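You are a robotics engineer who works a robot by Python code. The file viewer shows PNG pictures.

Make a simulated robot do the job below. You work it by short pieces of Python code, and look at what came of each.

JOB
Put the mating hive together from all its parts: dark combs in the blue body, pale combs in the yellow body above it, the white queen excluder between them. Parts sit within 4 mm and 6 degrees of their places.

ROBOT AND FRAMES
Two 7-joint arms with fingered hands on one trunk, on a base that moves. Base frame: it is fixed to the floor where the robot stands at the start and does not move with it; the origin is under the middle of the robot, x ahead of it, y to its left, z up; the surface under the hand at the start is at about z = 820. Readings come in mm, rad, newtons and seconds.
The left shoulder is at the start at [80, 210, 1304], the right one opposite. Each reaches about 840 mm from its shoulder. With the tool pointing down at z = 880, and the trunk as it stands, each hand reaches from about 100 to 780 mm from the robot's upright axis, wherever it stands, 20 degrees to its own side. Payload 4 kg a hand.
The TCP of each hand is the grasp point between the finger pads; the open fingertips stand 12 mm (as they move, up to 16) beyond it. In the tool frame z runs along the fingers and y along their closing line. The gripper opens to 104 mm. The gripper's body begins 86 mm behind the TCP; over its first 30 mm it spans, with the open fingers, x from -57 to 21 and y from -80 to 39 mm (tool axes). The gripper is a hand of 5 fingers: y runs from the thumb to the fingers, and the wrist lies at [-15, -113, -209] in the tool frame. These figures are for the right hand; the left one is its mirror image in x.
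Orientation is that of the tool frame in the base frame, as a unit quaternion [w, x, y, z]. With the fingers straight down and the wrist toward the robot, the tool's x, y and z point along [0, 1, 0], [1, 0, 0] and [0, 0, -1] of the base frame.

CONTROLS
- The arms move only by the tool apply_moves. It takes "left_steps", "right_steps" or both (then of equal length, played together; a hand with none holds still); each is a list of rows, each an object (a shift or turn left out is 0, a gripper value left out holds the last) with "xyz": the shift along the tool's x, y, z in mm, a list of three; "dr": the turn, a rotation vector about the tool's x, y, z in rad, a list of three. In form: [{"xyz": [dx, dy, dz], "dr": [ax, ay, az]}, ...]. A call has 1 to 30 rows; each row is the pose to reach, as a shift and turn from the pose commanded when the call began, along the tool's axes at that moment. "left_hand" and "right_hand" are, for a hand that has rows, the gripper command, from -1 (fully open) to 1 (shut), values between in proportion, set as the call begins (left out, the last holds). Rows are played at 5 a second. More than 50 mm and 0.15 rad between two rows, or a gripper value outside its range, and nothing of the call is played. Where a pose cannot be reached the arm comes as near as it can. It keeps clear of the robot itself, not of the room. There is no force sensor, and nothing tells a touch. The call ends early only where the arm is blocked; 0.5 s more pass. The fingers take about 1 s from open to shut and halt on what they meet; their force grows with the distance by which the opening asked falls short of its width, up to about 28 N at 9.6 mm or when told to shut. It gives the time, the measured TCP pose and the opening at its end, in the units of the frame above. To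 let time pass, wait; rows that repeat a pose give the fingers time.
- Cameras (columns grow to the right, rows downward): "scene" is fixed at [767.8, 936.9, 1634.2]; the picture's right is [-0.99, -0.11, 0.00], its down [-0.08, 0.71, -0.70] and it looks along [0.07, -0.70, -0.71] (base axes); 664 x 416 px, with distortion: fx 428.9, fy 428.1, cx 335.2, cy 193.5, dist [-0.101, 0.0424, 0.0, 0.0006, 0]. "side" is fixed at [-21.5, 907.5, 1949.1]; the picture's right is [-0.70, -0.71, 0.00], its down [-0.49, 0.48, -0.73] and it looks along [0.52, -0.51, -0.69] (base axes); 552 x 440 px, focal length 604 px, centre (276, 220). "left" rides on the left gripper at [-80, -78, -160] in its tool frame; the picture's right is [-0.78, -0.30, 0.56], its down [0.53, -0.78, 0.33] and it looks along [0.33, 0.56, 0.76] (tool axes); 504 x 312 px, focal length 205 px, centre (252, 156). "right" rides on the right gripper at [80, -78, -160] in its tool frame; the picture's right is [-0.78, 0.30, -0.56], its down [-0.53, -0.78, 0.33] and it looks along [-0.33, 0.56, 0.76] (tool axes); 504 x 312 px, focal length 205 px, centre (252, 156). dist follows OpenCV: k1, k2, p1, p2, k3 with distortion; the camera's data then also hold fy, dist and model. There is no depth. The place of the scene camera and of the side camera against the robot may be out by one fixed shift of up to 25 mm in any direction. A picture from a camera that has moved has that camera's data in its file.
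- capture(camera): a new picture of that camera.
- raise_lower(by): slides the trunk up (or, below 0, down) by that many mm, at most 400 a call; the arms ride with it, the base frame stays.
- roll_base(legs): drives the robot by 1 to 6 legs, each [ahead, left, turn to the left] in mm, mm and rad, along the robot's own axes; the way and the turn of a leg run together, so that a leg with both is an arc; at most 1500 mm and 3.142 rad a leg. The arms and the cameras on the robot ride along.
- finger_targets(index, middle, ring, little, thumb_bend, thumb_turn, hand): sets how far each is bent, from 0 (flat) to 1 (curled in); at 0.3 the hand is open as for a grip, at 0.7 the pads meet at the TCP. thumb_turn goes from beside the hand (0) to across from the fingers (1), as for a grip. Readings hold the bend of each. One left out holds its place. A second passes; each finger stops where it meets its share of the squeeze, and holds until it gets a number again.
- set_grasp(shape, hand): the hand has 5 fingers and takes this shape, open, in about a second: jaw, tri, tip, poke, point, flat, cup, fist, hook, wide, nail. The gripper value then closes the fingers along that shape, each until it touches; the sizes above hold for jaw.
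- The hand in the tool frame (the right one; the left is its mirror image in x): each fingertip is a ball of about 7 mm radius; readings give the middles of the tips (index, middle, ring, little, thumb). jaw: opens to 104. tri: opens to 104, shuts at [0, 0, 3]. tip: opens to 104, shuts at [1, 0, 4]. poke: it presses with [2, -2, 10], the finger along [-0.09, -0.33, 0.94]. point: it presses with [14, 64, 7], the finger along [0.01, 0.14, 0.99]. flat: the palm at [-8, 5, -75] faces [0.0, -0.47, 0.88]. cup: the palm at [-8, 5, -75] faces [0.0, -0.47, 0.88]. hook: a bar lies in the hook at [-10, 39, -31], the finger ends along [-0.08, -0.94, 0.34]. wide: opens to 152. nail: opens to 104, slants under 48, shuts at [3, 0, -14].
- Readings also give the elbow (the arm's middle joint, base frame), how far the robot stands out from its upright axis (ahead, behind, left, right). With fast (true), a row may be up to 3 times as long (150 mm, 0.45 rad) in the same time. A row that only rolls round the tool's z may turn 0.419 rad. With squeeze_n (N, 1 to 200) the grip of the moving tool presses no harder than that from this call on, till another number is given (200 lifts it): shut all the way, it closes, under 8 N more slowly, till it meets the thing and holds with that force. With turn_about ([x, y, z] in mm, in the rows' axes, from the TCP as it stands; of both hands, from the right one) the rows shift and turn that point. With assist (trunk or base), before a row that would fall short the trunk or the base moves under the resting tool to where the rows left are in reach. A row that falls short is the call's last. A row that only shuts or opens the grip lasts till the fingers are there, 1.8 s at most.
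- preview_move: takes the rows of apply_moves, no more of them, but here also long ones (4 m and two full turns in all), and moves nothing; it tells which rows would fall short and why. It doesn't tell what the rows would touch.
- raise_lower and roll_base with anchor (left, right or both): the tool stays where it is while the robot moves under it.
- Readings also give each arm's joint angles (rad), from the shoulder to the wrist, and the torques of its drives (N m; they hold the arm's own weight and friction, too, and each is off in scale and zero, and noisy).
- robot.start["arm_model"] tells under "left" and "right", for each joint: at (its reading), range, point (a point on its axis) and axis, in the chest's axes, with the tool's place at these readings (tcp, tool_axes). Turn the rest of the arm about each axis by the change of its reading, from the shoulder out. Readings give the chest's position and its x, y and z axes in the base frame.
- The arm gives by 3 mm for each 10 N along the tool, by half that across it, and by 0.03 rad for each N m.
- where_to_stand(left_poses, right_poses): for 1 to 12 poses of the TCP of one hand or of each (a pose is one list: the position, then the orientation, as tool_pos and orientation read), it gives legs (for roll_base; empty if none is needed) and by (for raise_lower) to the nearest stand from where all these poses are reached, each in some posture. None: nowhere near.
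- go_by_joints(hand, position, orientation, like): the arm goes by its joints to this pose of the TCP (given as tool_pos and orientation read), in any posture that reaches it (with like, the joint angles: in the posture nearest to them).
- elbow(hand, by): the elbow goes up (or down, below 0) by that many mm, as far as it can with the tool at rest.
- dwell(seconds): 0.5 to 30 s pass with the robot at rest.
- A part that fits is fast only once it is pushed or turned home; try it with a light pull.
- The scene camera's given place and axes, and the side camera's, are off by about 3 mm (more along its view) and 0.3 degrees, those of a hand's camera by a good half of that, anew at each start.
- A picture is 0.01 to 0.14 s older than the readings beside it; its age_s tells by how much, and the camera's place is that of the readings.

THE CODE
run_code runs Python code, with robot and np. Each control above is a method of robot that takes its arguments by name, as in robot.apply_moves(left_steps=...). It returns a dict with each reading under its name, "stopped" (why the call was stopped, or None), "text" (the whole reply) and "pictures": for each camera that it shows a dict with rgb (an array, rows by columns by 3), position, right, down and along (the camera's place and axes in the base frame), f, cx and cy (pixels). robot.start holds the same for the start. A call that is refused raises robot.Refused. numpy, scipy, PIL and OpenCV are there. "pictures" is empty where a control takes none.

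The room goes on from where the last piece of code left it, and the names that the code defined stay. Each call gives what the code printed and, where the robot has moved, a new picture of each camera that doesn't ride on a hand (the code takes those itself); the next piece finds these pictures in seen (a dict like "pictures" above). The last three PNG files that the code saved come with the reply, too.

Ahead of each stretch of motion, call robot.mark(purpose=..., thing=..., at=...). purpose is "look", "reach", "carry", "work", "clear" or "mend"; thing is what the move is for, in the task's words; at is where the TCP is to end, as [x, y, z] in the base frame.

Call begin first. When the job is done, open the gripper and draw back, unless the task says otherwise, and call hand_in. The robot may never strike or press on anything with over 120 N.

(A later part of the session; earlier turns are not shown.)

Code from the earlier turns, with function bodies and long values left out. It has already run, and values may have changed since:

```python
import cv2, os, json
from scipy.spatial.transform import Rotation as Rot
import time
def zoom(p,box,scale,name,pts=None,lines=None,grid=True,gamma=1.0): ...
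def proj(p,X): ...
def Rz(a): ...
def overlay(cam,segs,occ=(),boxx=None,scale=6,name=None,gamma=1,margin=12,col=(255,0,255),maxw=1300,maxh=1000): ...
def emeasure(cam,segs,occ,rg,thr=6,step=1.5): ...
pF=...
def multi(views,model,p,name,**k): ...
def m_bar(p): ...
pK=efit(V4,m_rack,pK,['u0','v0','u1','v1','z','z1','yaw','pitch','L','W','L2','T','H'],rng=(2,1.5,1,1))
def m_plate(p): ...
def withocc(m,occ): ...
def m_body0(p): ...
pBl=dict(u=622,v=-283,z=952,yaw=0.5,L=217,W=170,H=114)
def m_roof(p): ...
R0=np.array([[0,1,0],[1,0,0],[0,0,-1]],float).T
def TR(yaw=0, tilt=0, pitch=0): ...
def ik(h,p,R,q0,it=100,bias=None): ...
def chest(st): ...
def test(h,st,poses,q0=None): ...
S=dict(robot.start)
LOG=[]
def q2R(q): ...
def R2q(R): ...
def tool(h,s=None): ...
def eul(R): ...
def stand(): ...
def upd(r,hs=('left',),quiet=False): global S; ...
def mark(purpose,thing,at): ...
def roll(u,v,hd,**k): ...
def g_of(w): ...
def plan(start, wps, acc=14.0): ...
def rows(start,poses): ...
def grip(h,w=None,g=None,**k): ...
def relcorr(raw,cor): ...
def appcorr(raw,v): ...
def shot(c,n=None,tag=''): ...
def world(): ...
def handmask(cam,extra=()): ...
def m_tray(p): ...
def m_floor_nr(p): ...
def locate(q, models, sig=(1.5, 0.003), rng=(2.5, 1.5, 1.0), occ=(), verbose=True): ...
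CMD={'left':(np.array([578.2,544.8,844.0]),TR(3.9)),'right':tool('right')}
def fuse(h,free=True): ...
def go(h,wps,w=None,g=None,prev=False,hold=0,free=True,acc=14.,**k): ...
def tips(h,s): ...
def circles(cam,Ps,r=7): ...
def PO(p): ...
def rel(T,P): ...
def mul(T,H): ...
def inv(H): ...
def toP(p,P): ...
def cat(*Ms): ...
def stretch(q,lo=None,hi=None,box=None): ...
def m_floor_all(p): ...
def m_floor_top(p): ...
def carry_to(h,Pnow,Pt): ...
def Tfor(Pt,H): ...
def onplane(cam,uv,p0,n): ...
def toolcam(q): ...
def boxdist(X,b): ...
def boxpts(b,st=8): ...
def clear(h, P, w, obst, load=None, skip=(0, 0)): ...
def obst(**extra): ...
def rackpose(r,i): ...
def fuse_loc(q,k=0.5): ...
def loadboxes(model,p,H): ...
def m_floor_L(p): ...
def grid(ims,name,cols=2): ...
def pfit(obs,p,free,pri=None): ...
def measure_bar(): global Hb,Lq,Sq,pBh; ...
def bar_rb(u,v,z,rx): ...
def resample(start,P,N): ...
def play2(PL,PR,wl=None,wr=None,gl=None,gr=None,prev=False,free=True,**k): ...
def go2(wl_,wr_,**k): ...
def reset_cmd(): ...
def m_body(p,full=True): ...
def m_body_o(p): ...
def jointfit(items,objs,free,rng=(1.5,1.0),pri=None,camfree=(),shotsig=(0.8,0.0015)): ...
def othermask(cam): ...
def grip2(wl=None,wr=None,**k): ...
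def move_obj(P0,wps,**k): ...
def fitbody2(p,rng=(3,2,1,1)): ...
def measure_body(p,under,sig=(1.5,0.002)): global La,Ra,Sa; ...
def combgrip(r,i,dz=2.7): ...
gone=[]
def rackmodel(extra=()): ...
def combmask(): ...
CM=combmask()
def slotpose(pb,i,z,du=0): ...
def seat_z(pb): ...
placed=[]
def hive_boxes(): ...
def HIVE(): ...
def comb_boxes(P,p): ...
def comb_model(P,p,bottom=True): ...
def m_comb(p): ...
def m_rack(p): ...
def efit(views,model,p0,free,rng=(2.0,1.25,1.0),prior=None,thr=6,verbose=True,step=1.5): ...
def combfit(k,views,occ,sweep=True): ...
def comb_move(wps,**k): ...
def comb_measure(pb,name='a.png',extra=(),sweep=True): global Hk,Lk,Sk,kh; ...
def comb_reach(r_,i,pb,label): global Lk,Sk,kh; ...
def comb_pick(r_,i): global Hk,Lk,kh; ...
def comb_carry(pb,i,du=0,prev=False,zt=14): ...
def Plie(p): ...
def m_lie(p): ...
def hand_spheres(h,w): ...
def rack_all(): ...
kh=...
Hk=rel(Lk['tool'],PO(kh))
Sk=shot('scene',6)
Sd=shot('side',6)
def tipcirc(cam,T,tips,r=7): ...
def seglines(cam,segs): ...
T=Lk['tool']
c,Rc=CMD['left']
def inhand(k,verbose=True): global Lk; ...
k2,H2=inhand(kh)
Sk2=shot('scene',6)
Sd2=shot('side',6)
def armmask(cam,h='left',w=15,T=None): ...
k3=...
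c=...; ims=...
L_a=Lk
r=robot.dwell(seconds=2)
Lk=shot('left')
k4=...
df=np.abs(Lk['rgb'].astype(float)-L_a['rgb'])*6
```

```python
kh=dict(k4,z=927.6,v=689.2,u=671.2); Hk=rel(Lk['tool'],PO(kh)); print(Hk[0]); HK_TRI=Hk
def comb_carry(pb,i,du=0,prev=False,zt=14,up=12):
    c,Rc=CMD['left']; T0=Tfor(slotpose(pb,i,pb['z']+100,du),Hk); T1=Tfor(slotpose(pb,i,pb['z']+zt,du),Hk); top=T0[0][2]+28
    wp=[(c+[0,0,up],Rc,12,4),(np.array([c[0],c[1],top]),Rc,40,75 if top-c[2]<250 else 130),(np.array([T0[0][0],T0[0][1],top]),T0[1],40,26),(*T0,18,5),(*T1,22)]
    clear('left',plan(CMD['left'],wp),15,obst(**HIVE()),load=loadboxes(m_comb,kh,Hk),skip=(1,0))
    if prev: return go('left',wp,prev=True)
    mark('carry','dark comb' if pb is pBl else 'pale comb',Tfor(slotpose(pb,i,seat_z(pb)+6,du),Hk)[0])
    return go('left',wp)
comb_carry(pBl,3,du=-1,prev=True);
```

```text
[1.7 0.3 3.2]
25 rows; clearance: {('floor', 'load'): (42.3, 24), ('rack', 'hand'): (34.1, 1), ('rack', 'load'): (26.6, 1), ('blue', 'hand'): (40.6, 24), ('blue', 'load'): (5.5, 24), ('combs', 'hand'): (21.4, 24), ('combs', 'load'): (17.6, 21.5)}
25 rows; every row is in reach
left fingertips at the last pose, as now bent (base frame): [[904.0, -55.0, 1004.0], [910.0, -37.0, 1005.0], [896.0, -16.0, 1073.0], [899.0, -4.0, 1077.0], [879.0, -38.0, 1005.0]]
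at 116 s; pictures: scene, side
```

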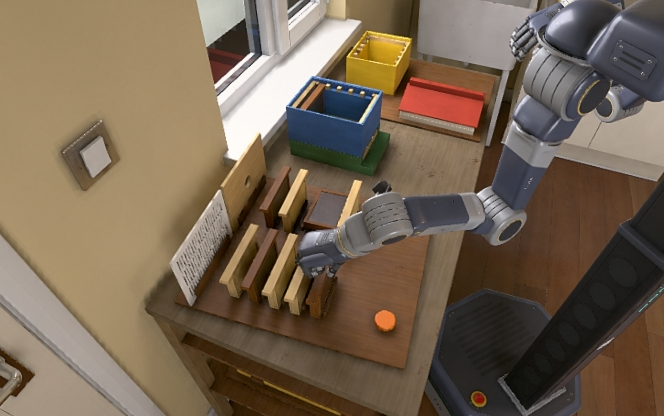

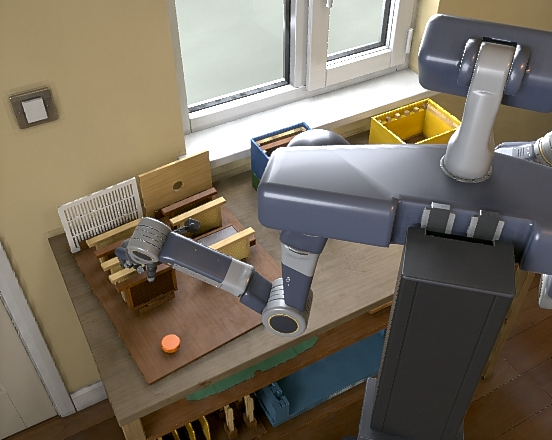

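```python
r=comb_carry(pBl,3,du=-1); print(S['left_fingertips']); comb_measure(pBl)
```

```text
25 rows; clearance: {('floor', 'load'): (42.3, 24), ('rack', 'hand'): (34.1, 1), ('rack', 'load'): (26.6, 1), ('blue', 'hand'): (40.6, 24), ('blue', 'load'): (5.5, 24), ('combs', 'hand'): (21.4, 24), ('combs', 'load'): (17.6, 21.5)}
t=122.4 left [ 871.8  198.9 1007.1] ypr [-1.12, -0.88, -1.51] w 12.3 elbow [ 561.9  425.1 1095. ] chest z 1304.3
[[-8.9, 13.5, 4.5], [8.5, 13.4, 2.9], [25.0, -4.0, -66.5], [36.6, -4.9, -70.6], [-0.3, -15.8, 3.3]]
located tool [ 872.1  199.  1008.3] [-0.98, -0.95, -1.6] read [ 871.8  198.9 1007.1] [-1.12, -0.88, -1.51] n 559 med 0.12
comb {'u': 871.21, 'v': 199.51, 'z': 1004.75, 'yaw': -0.55, 'rx': 1.6, 'ry': -1.15} score [118.  27.]
cmd [ 870.9  199.8 1005.7] tq [-0.02, 14.02, 2.85, 6.88, -0.41, 0.66, -0.04] w 12.3 in hand [ 0.6 -0.9  3.5]
at 122 s; pictures: scene, side, a.png
```

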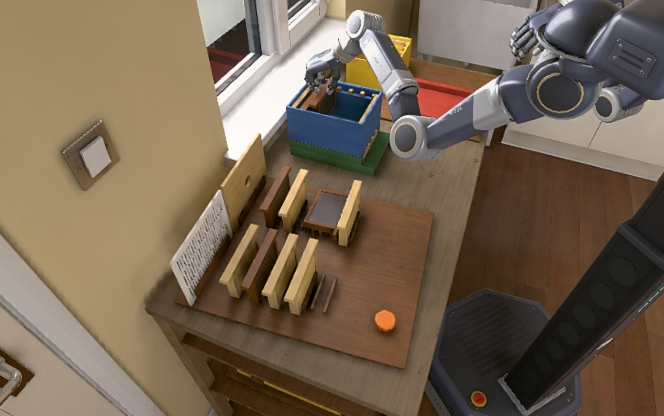

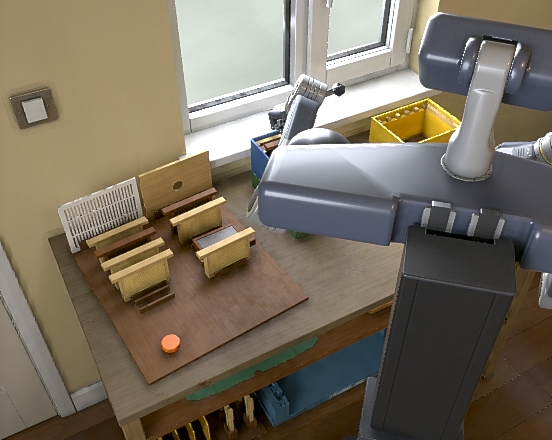

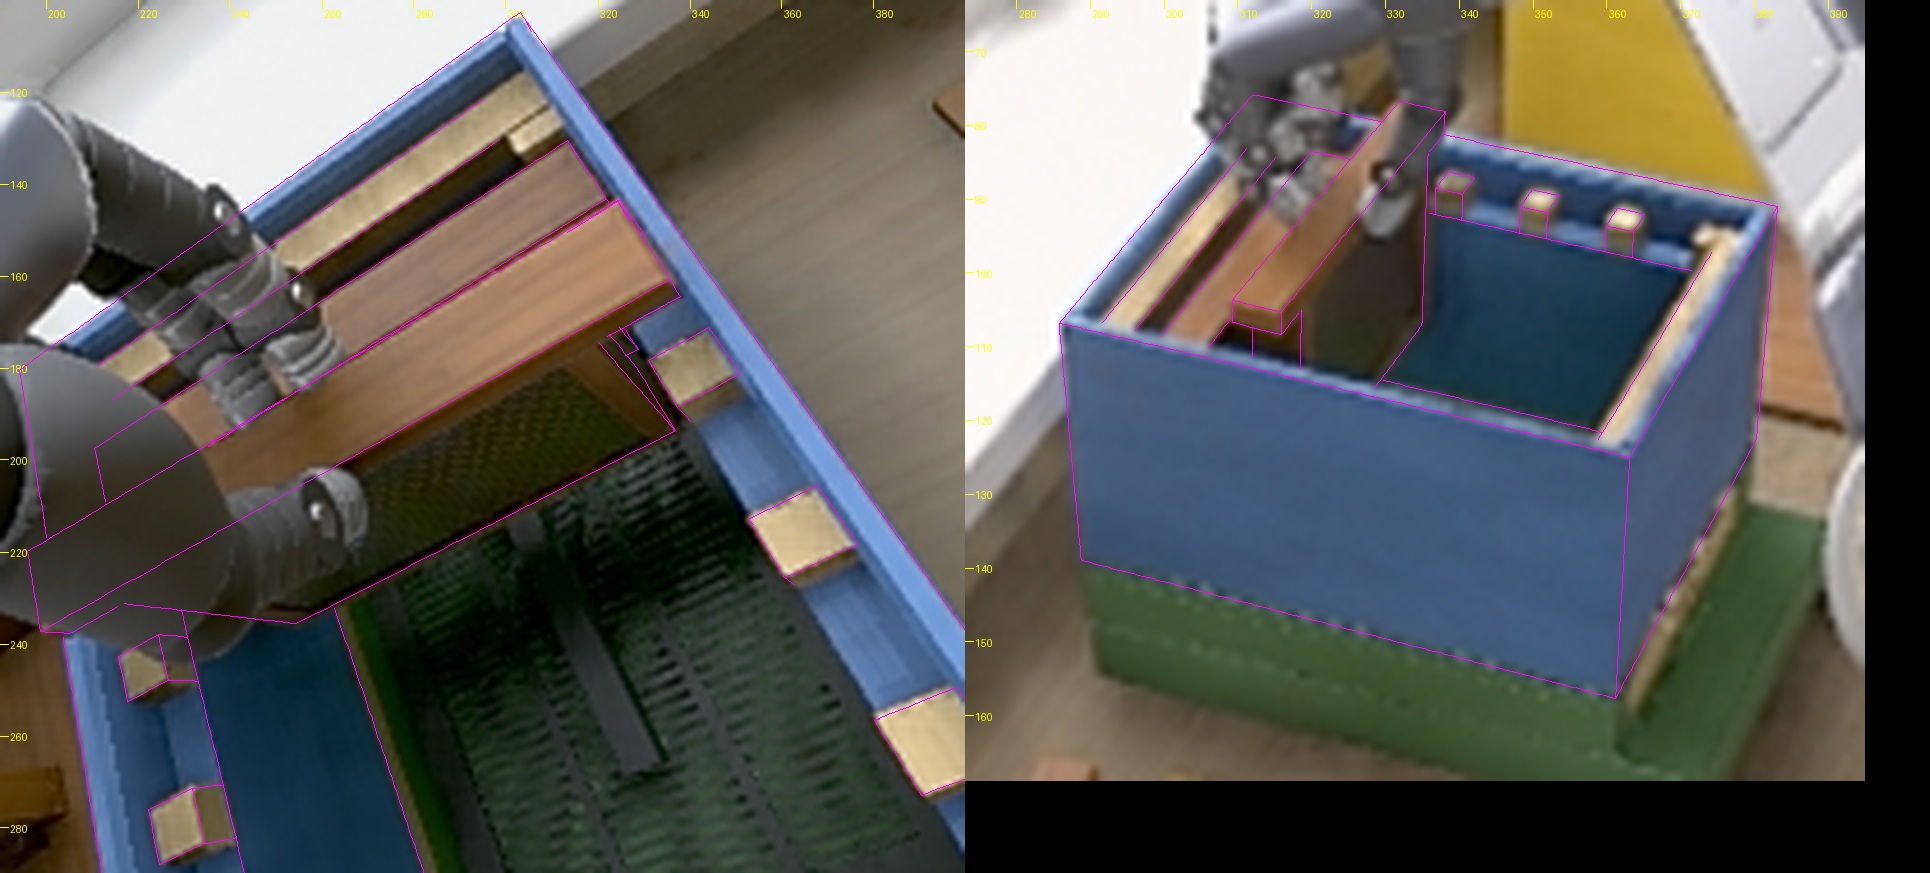

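```python
r=comb_move([(slotpose(pBl,3,999.5),7,2),(slotpose(pBl,3,seat_z(pBl)+4),9)]); comb_measure(pBl,sweep=False)
```

```text
t=123.8 left [873.2 202.2 980. ] ypr [-0.98, 0.47, -2.94] w 12.3 elbow [ 555.2  428.3 1085.9] chest z 1304.3
located tool [873.  201.6 981.2] [-0.89, 0.39, -3.04] read [873.2 202.2 980. ] [-0.98, 0.47, -2.94] n 678 med 0.13
comb {'u': 873.07, 'v': 202.55, 'z': 977.71, 'yaw': -0.54, 'rx': -1.47, 'ry': 1.31} score [136.  17.]
cmd [871.8 202.1 978. ] tq [0.02, 13.06, 2.49, 6.88, -0.51, 0.83, 0.07] w 12.3 in hand [1.1 0.1 3.4]
at 124 s; pictures: scene, side, a.png
```

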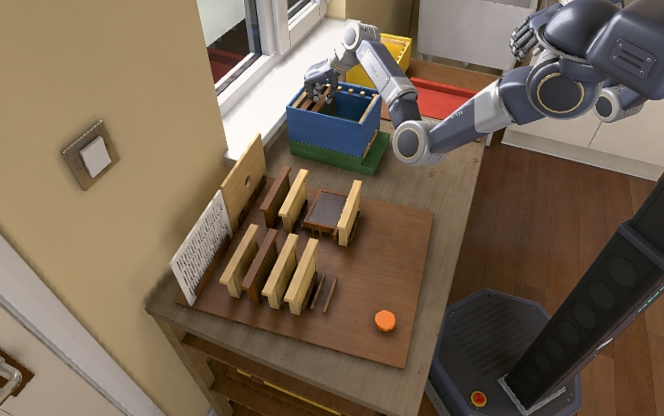

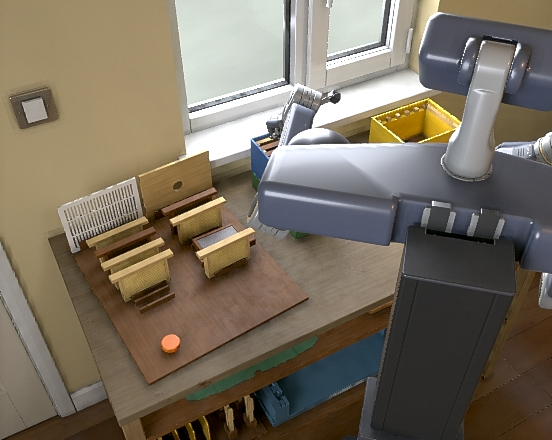

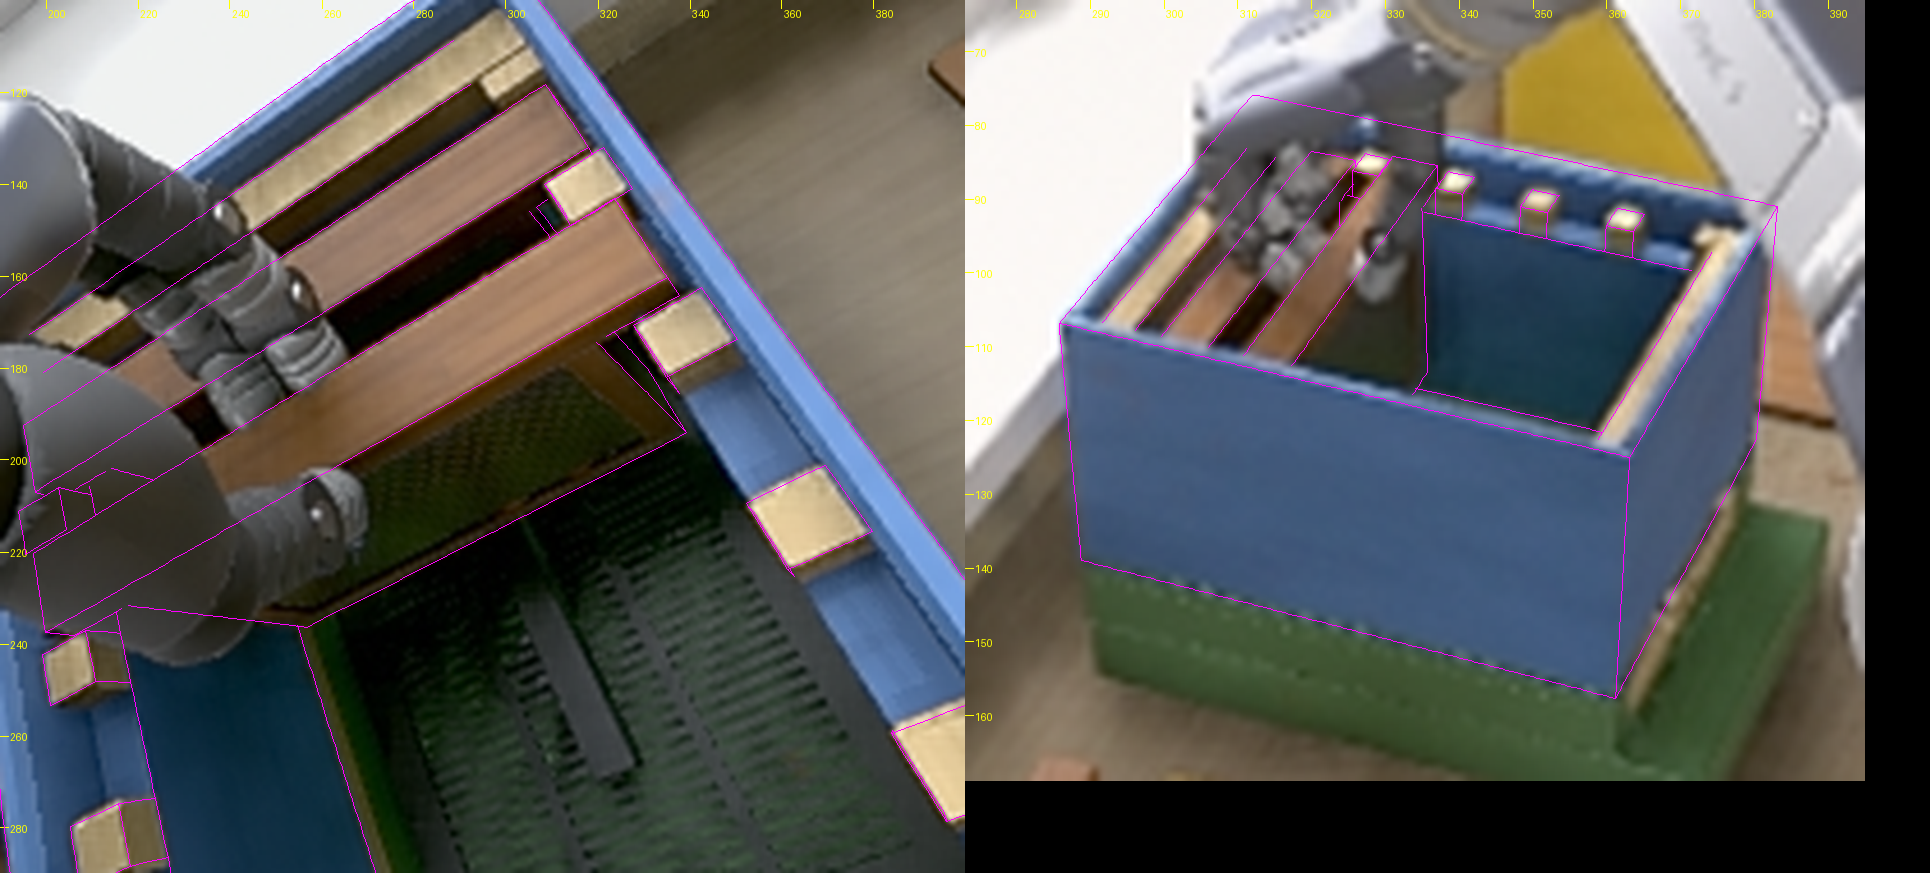

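```python
def comb_release(pb,i,dz=-2.5,du=-0.5,g=0.55):
    global kh,Lk,Sk
    c,Rc=CMD['left']
    if dz: go('left',[(c+[du,0,dz],Rc,5)],free=False)
    mark('clear','dark comb' if pb is pBl else 'pale comb',c+[0,0,60]); grip('left',g=g)
    Lk=shot('left'); Lk['mask']=CM; Sk=shot('scene'); Sk['w']=0.8; Sk['mask']=armmask(Sk,w=24)
    U=[m_body(pb)]+[m_comb(k) for k in placed if abs(k['z']-pb['z'])<50]
    k=dict(kh,z=seat_z(pb),rx=0,ry=0)
    locate(Lk,[m_body(pb)],occ=m_comb(k)[1]+hive_boxes(),sig=(1.5,0.002),rng=(3,2,1,1))
    kh=efit([Lk,Sk],withocc(m_comb,cat(*U)[1]),k,['u','v','z','yaw','ry'],prior=dict(u=2,v=2,z=1,yaw=1,ry=1.5),rng=(2.5,1.5,1))
    print('off its place',np.array([kh['u'],kh['v'],kh['z']])-slotpose(pb,i,seat_z(pb))[0]); placed.append(kh)
    M=cat(m_comb(kh),*U)
    grid([overlay(Lk,*M,boxx=(190,100,400,290),scale=4.6,gamma=.75),overlay(Sk,*M,gamma=.8,maxw=900,maxh=870)],'a.png')
comb_release(pBl,3)
```

```text
t=124.8 left [872.2 202.3 977.6] ypr [-0.82, 0.5, -2.77] w 12.3 elbow [ 556.1  426.1 1087.8] chest z 1304.3
t=126.1 left [871.2 203.1 977.3] ypr [-0.82, 0.5, -2.77] w 23.8 elbow [ 556.1  426.1 1087.8] chest z 1303.7
[[-9.5, 18.2, 4.2], [8.6, 15.8, 1.5], [25.0, -4.0, -66.5], [36.6, -4.9, -70.6], [-0.3, -20.4, 3.0]]
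located tool [871.9 202.2 977.9] [-0.74, 0.37, -2.95] read [871.2 203.1 977.3] [-0.82, 0.5, -2.77] n 687 med 0.13
{'u': 871.86, 'v': 203.41, 'z': 971.73, 'yaw': -0.45, 'ry': -0.74} [(168, 0.16), (24, 0.31)]
off its place [-0.2  1.7 -1.3]
at 126 s; pictures: scene, side, a.png
```

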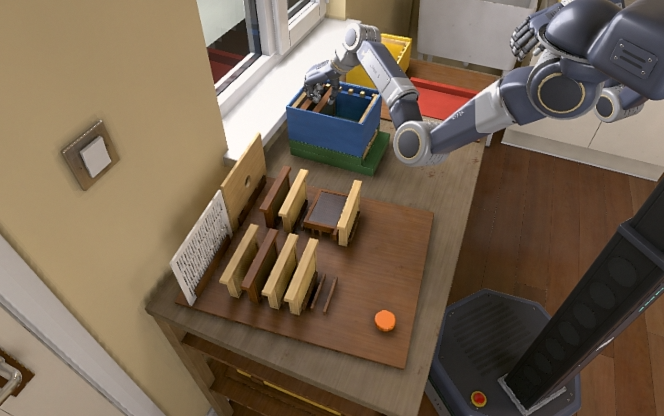

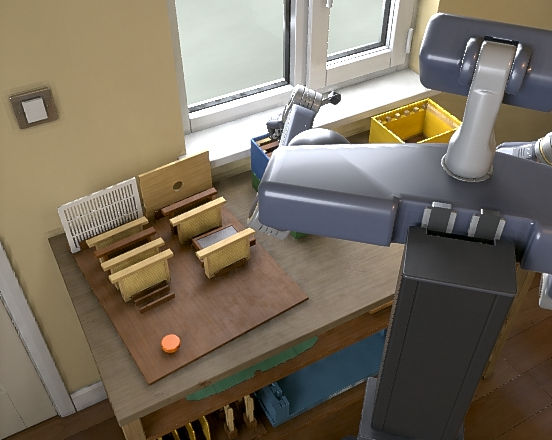

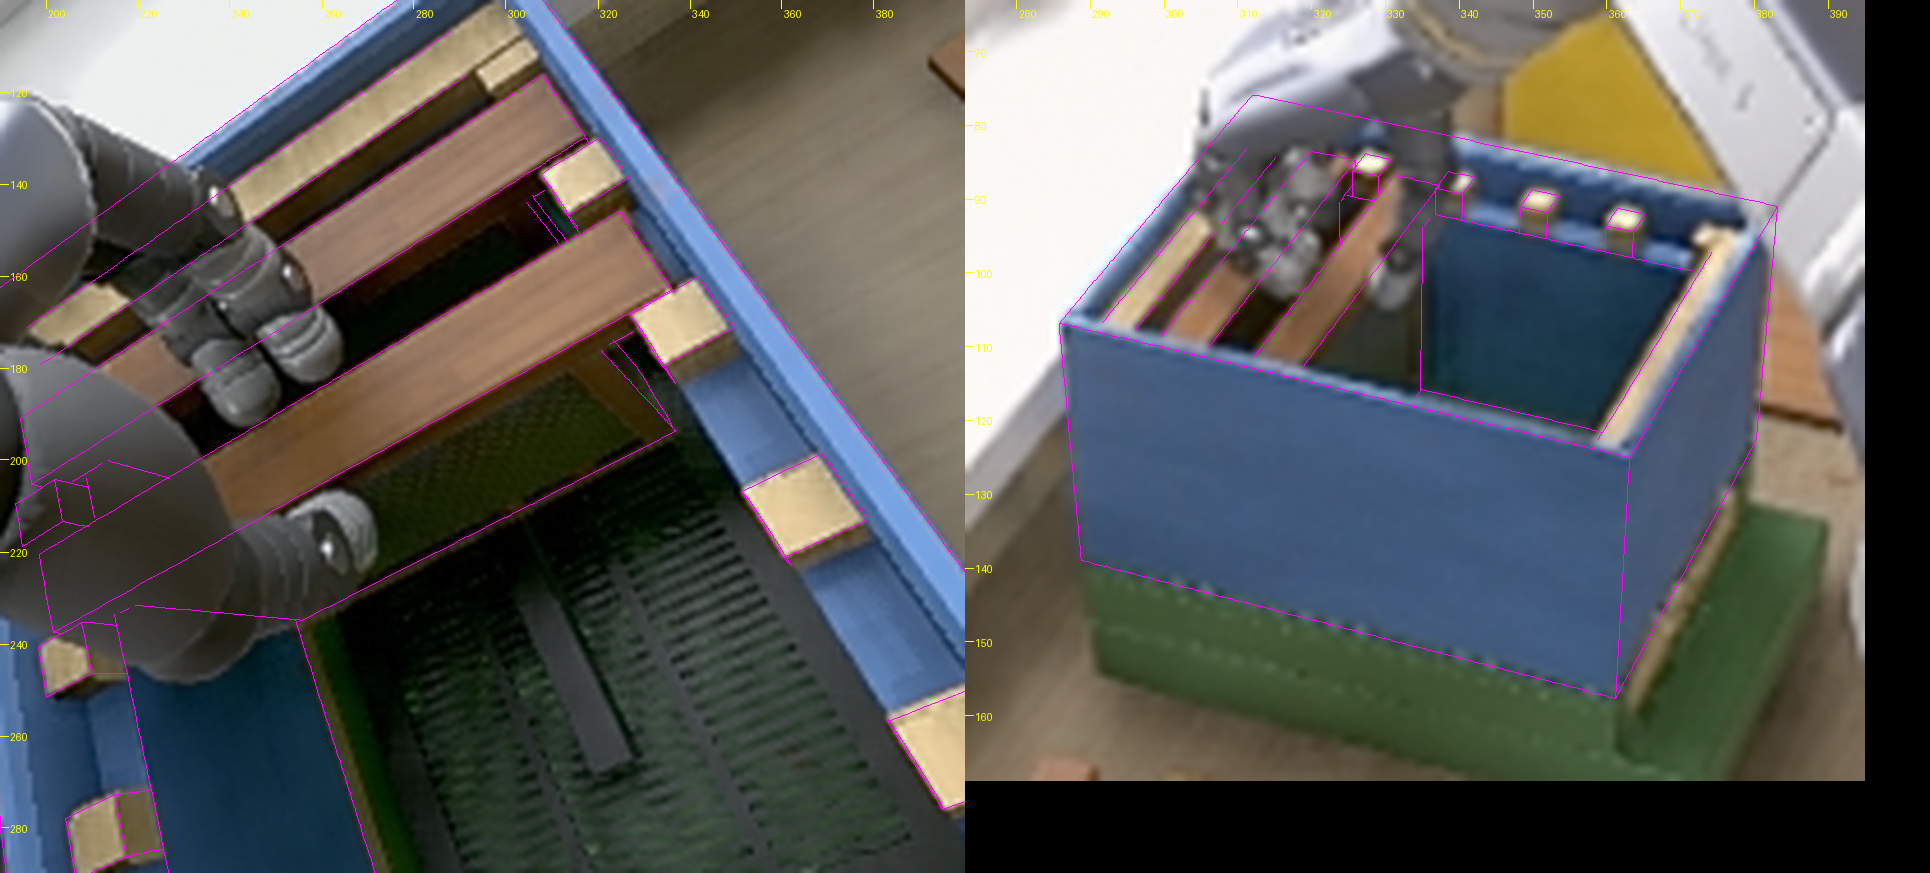

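```python
def combgrip(r,i,dz=-1.8):
    k=rackpose(r,i); d=Rz(np.radians(k['yaw']))@[1,0,0]; return np.array([k['u'],k['v'],k['z']+dz])+d*0.3,TR(k['yaw']-1)
def comb_reach(r_,i,pb,label):
    global Lk,Sk,kh
    g=combgrip(r_,i); c,Rc=CMD['left']; top=pb['z']+62
    wp=[(np.array([c[0],c[1],top]),Rc,22,35)]
    if pb['z']>1050: wp+=[(np.array([(c[0]+g[0][0])/2,c[1]+175,top]),g[1],42,70)]
    wp+=[(np.array([g[0][0],g[0][1],min(top,1040)]),g[1],42,70),(g[0]+[0,0,28],g[1],28)]
    clear('left',plan(CMD['left'],wp),28,obst(**HIVE()),skip=(2,0))
    mark('reach',label,g[0]); r=go('left',wp,g=0.49)
    Lk=shot('left'); Lk['mask']=handmask('left'); Sk=shot('scene'); Sk['mask']=armmask(Sk,w=28)
    locate(Lk,[rack_all(),m_floor_nr(pF),m_body(pBl)]); fuse_loc(Lk,0.3)
    others=m_rack(dict(pK,gone=gone+[(r_,i)]))[1]
    kh=efit([Lk,Sk],withocc(lambda p:comb_model(PO(p),pK,False),others),rackpose(r_,i),['u','v','yaw','ry'],prior=dict(u=3,v=3,yaw=1,ry=2)); print({a:round(float(b),1) for a,b in rackpose(r_,i).items()},S['left_fingertips'])
    grid([overlay(Lk,*rack_all(),boxx=(140,40,420,312),scale=3,gamma=.75),overlay(Sk,*cat(*[m_comb(k) for k in placed if abs(k['z']-pb['z'])<50],m_body(pb)),gamma=.8,maxw=840,maxh=816)],'a.png')
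def comb_pick(r_,i,dz=-1.8):
    global kh,Hk,Lk
    k=dict(kh); d=Rz(np.radians(k['yaw']))@[1,0,0]; g=(np.array([k['u'],k['v'],pK['z']+dz])+d*0.5,TR(k['yaw']-1))
    go('left',[(*g,12)]); grip('left',g=1.0); gone.append((r_,i))
    Lk=shot('left'); Lk['mask']=CM
    locate(Lk,[rack_all(),m_floor_nr(pF),m_body(pBl)],occ=m_comb(k)[1])
    kh=efit([Lk],withocc(lambda p:comb_model(PO(p),pK,False),m_rack(pK)[1]),k,['u','v','z','yaw','ry'],prior=dict(u=2,v=1.5,z=0.3,yaw=2,ry=3),rng=(3,2,1,1))
    H=rel(Lk['tool'],PO(kh)); print('in hand',H[0],np.degrees(Rot.from_matrix(R0@H[1]).as_rotvec())); Hk=(H[0]+[0,-0.5,1.0],R0.T@Rz(np.radians(0.5))); fuse_loc(Lk,0.2)
    overlay(Lk,*cat(rack_all(),m_comb(kh)),boxx=(170,90,400,290),scale=4,gamma=.7,name='b.png')
    return 10.5<S['left_width']<17 and np.abs(H[0][:2]).max()<4 and H[0][2]<1
print(pK['gone'] is gone)
comb_reach(0,4,pBl,'dark comb')
```

```text
True
15 rows; clearance: {('rack', 'hand'): (15.4, 14), ('plates', 'hand'): (29.5, 13), ('combs', 'hand'): (38.1, 2)}
t=130.0 left [873.  505.1 941.9] ypr [4.34, -0.23, 0.1] w 26.1 elbow [ 475.6  533.2 1042.1] chest z 1303.7
located tool [872.9 506.8 942.5] [4.36, -0.35, 0.14] read [873.  505.1 941.9] [4.34, -0.23, 0.1] n 928 med 0.31
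{'u': 871.49, 'v': 504.88, 'yaw': 4.94, 'ry': 1.32} [(139, 0.16), (61, 0.12)]
{'u': 871.5, 'v': 504.5, 'z': 915.4, 'yaw': 5.1, 'rx': 0.0, 'ry': 0.0} [[-10.0, 20.0, 3.8], [8.0, 20.6, 3.5], [24.9, -7.3, -55.1], [36.0, -8.0, -61.7], [-0.3, -20.4, 3.0]]
at 130 s; pictures: scene, side, a.png
```

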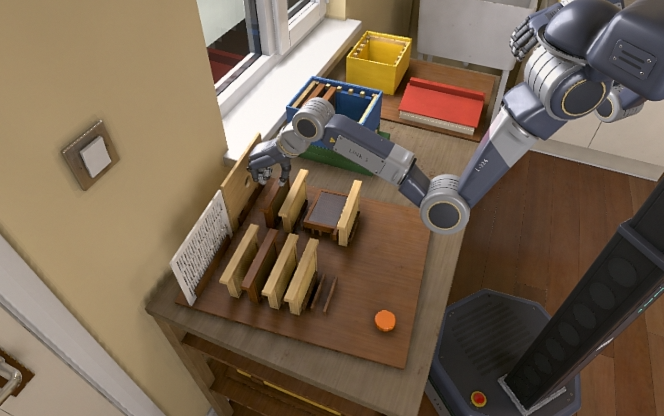

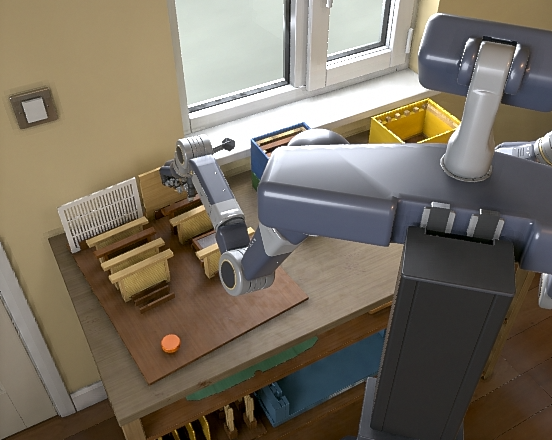

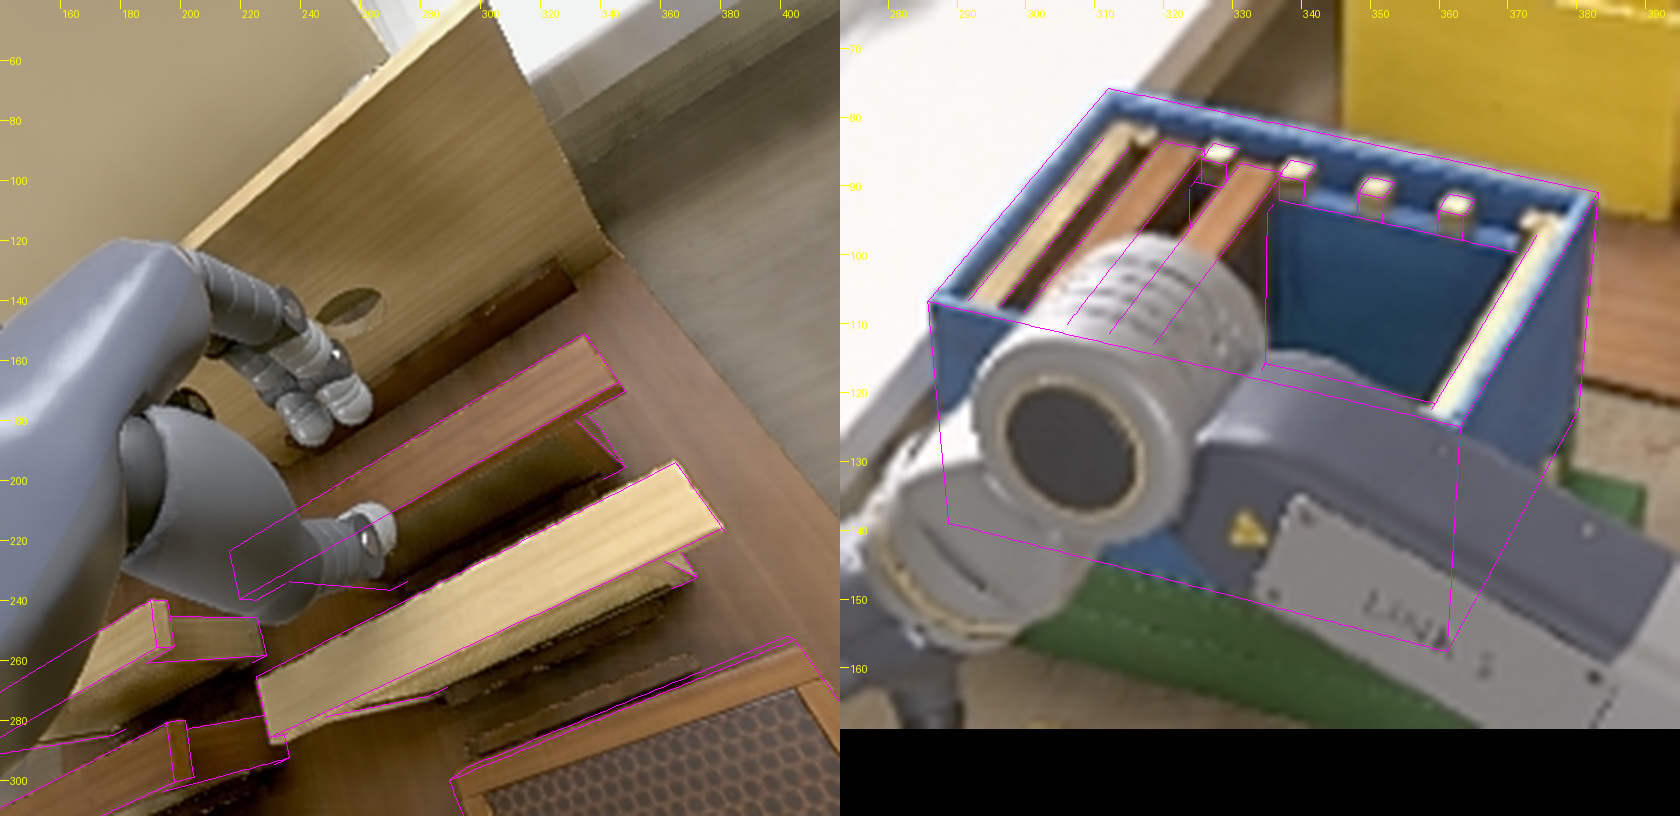

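```python
ok=comb_pick(0,4); print(ok)
if ok:
    r=comb_carry(pBl,2,du=-0.5,up=20); print(S['left_fingertips']); comb_measure(pBl)
```

```text
t=131.1 left [873.5 505.5 914.3] ypr [3.77, -0.07, 0.09] w 26.1 elbow [ 467.3  527.4 1035.3] chest z 1303.7
t=132.0 left [873.4 505.6 914.4] ypr [3.77, -0.07, 0.09] w 13.8 elbow [ 467.6  529.4 1033.2] chest z 1303.7
[[-8.8, 14.1, 4.2], [9.9, 13.9, 4.4], [25.6, -6.9, -56.8], [36.0, -8.0, -61.7], [0.0, -16.1, 2.9]]
located tool [874.  506.2 915.3] [3.65, 0.19, 0.01] read [873.4 505.6 914.4] [3.77, -0.07, 0.09] n 891 med 0.34
{'u': 871.98, 'v': 504.75, 'z': 915.28, 'yaw': 4.38, 'ry': 3.71} [(142, 0.16)]
in hand [-1.3 -2.1  0. ] [-0.   3.5  0.7]
True
20 rows; clearance: {('table', 'load'): (28.2, 1), ('floor', 'load'): (42.3, 19), ('rack', 'hand'): (18.6, 1), ('rack', 'load'): (24.6, 1), ('plates', 'hand'): (33.9, 1.5), ('blue', 'load'): (5.5, 19), ('combs', 'hand'): (18.9, 19), ('combs', 'load'): (15.8, 18.5)}
t=137.0 left [ 837.3  201.9 1006.3] ypr [-0.72, -0.16, 0.02] w 11.5 elbow [ 555.9  431.7 1086.3] chest z 1301.5
[[-7.3, 13.8, 3.5], [9.9, 13.9, 4.4], [24.4, -2.8, -65.9], [37.4, -4.9, -71.5], [0.6, -14.7, 3.2]]
located tool [ 836.1  200.8 1006.8] [-0.54, -0.21, -0.08] read [ 837.3  201.9 1006.3] [-0.72, -0.16, 0.02] n 612 med 0.14
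comb {'u': 834.59, 'v': 199.39, 'z': 1005.72, 'yaw': -0.12, 'rx': -0.59, 'ry': -2.72} score [96. 14.]
cmd [ 838.6  202.8 1003.9] tq [0.34, 13.34, 3.01, 6.19, -0.46, 0.73, 0.02] w 11.5 in hand [-1.5 -1.5  1. ]
at 137 s; pictures: scene, side, b.png, a.png
```

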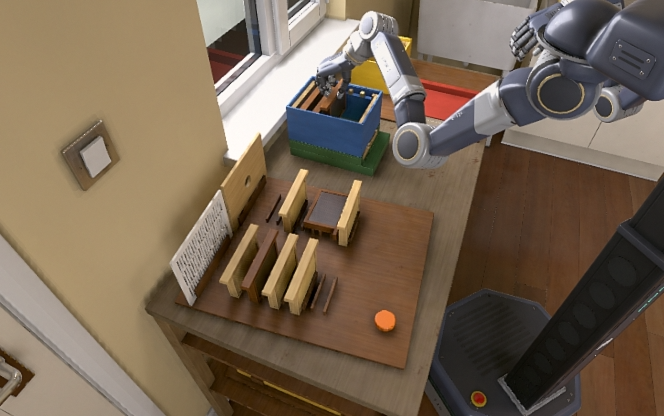

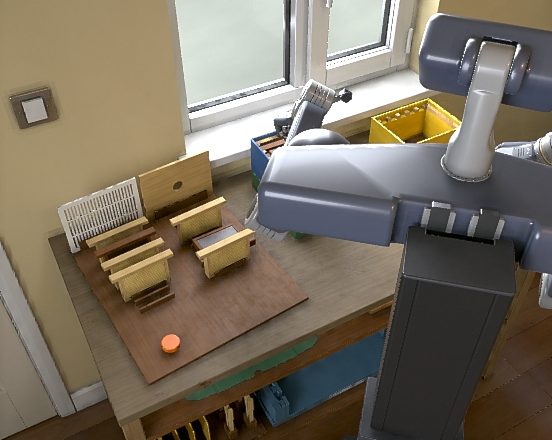

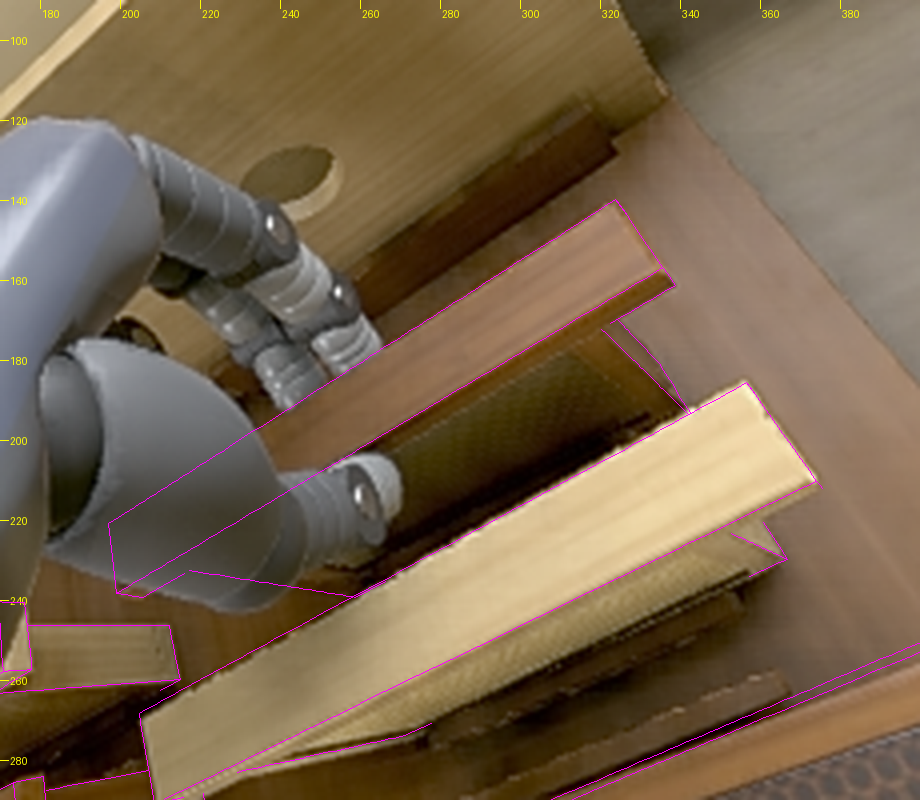

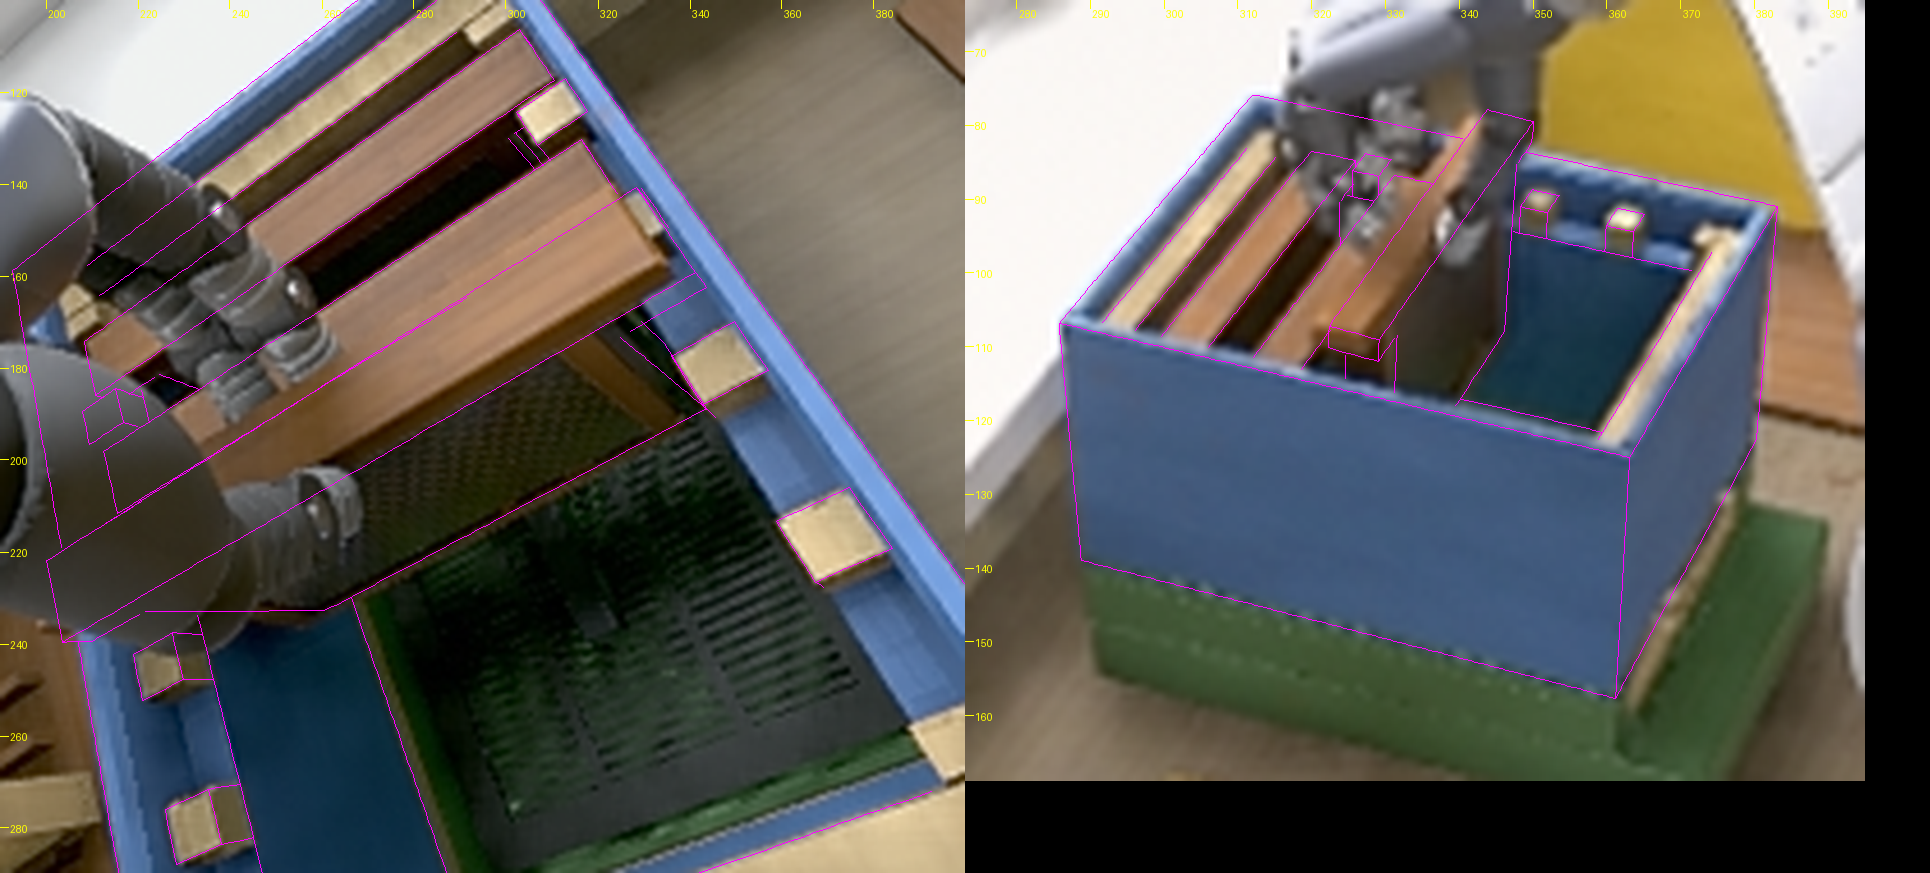

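```python
def combfit(k,views,occ,sweep=True):
    mdl=withocc(m_comb,occ); best=None
    starts=[(du,dv,dy) for du in(0,2,-2,4) for dv in(0,3,-3) for dy in(0,2)] if sweep else [(0,0,0),(1.2,1.2,0),(-1.2,-1.2,0)]
    for du,dv,dy in starts:
        q=efit(views,mdl,dict(k,u=k['u']+du,v=k['v']+dv,yaw=k['yaw']+dy),['u','v','z','yaw','rx','ry'],prior=dict(u=1.5,v=1.5,z=0.7,yaw=1.5,rx=1,ry=2),rng=(2,1.25),verbose=False)
        sg,oc=mdl(q); sc=[]
        for c in views:
            m_=emeasure(c,sg,oc,1.0); Sg=np.array([np.asarray(a) for a in sg]); kk=m_[:,0].astype(int); X=Sg[kk,0]+m_[:,1:2]*(Sg[kk,1]-Sg[kk,0])
            e=((proj(c,X)-m_[:,2:4])*m_[:,4:6]).sum(1); sc.append((m_[:,6]*np.exp(-0.5*(e/0.4)**2)).sum())
        if best is None or sum(sc)>sum(best[0]): best=(sc,q)
    print('comb',{a:round(float(b),2) for a,b in best[1].items()},'score',np.round(best[0])); return best[1]
Hk=(np.array([0.5,-0.3,1.0]),R0.T@Rz(np.radians(1))); t0=time.time(); comb_measure(pBl); print(time.time()-t0)
```

```text
located tool [ 836.1  200.8 1006.8] [-0.54, -0.21, -0.09] read [ 837.3  201.9 1006.3] [-0.72, -0.16, 0.02] n 607 med 0.14
comb {'u': 839.51, 'v': 203.42, 'z': 1005.9, 'yaw': -0.09, 'rx': 0.24, 'ry': 2.37} score [117.  24.]
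cmd [ 838.6  202.8 1003.9] tq [0.34, 13.34, 3.01, 6.19, -0.46, 0.73, 0.02] w 11.5 in hand [2.6 3.4 0.9]
44.64168834686279
at 137 s; pictures: a.png
```

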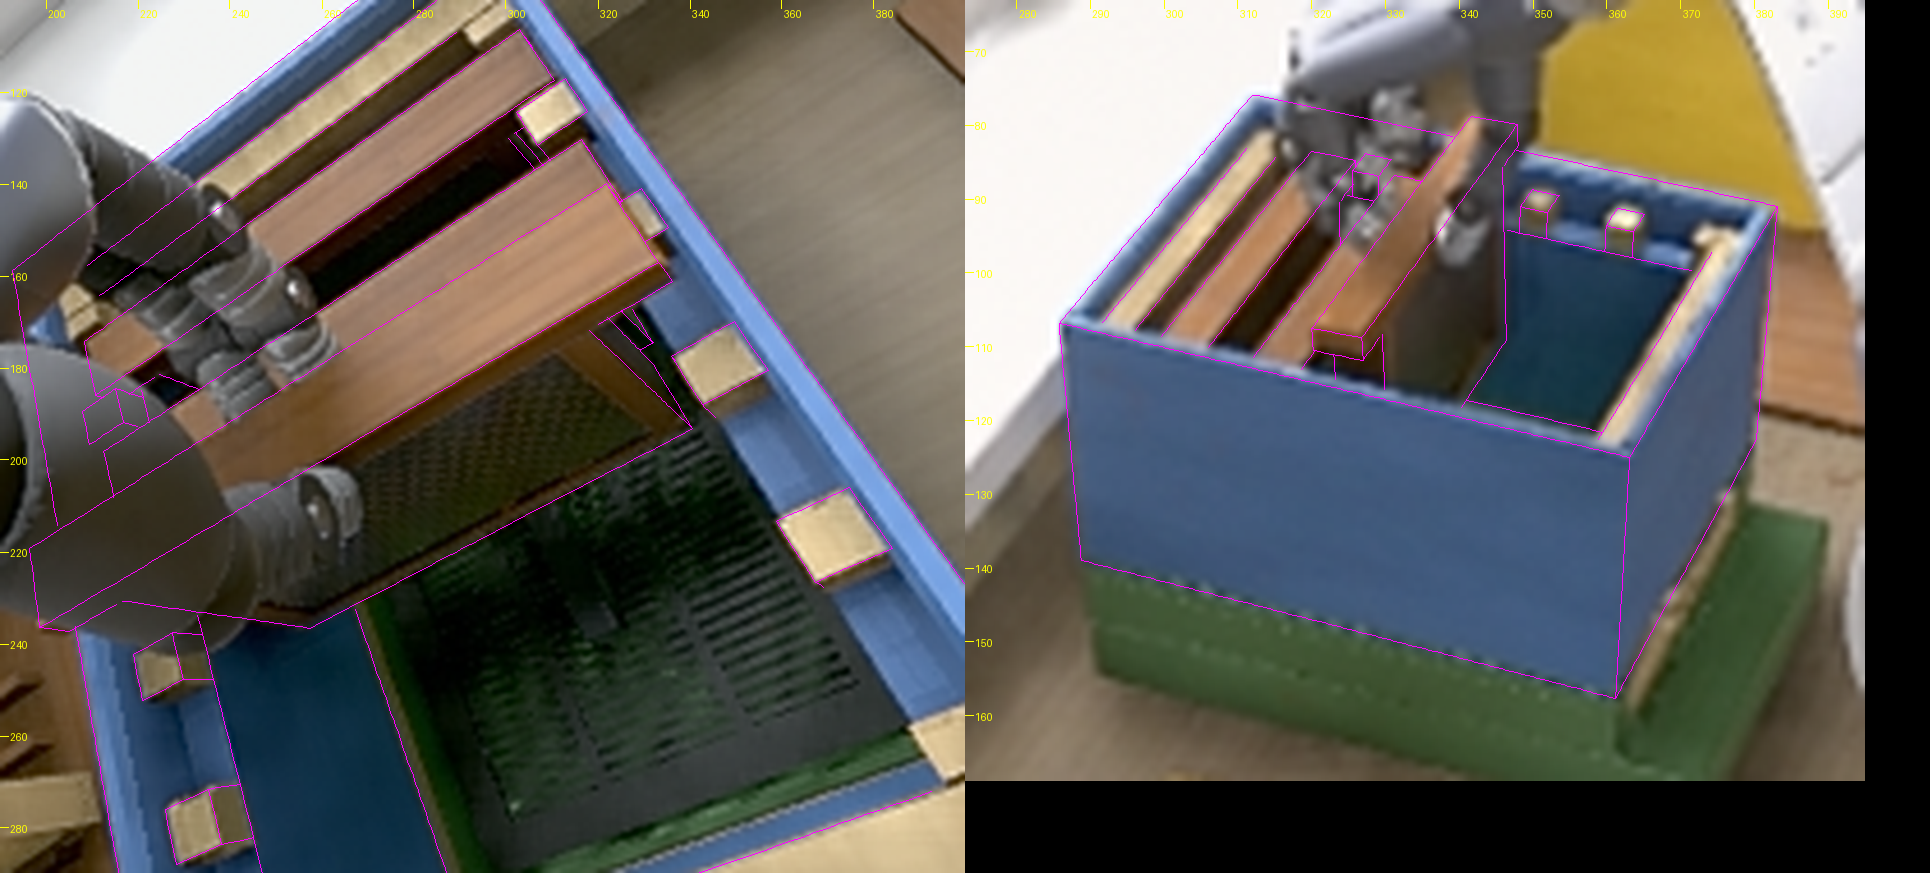

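```python
kh.update(u=839.1,v=203.0,z=1006.3,ry=1.0); Hk=rel(Lk['tool'],PO(kh))
r=comb_move([(slotpose(pBl,2,1000.5),7,2),(slotpose(pBl,2,seat_z(pBl)+5.5),9)]); comb_measure(pBl,sweep=False)
```

```text
t=138.2 left [836.6 200.5 977.9] ypr [-0.65, -1.08, -0.09] w 11.5 elbow [ 540.9  434.3 1073.3] chest z 1302.6
located tool [838.1 200.5 979. ] [-0.56, -1.06, -0.04] read [836.6 200.5 977.9] [-0.65, -1.08, -0.09] n 648 med 0.15
comb {'u': 838.18, 'v': 200.97, 'z': 977.99, 'yaw': -0.23, 'rx': -0.07, 'ry': -0.34} score [126.  15.]
cmd [836.6 201.6 976.1] tq [0.58, 10.7, 2.53, 5.11, -0.44, 0.59, -0.06] w 11.5 in hand [0.5 0.  1. ]
at 138 s; pictures: scene, side, a.png
```

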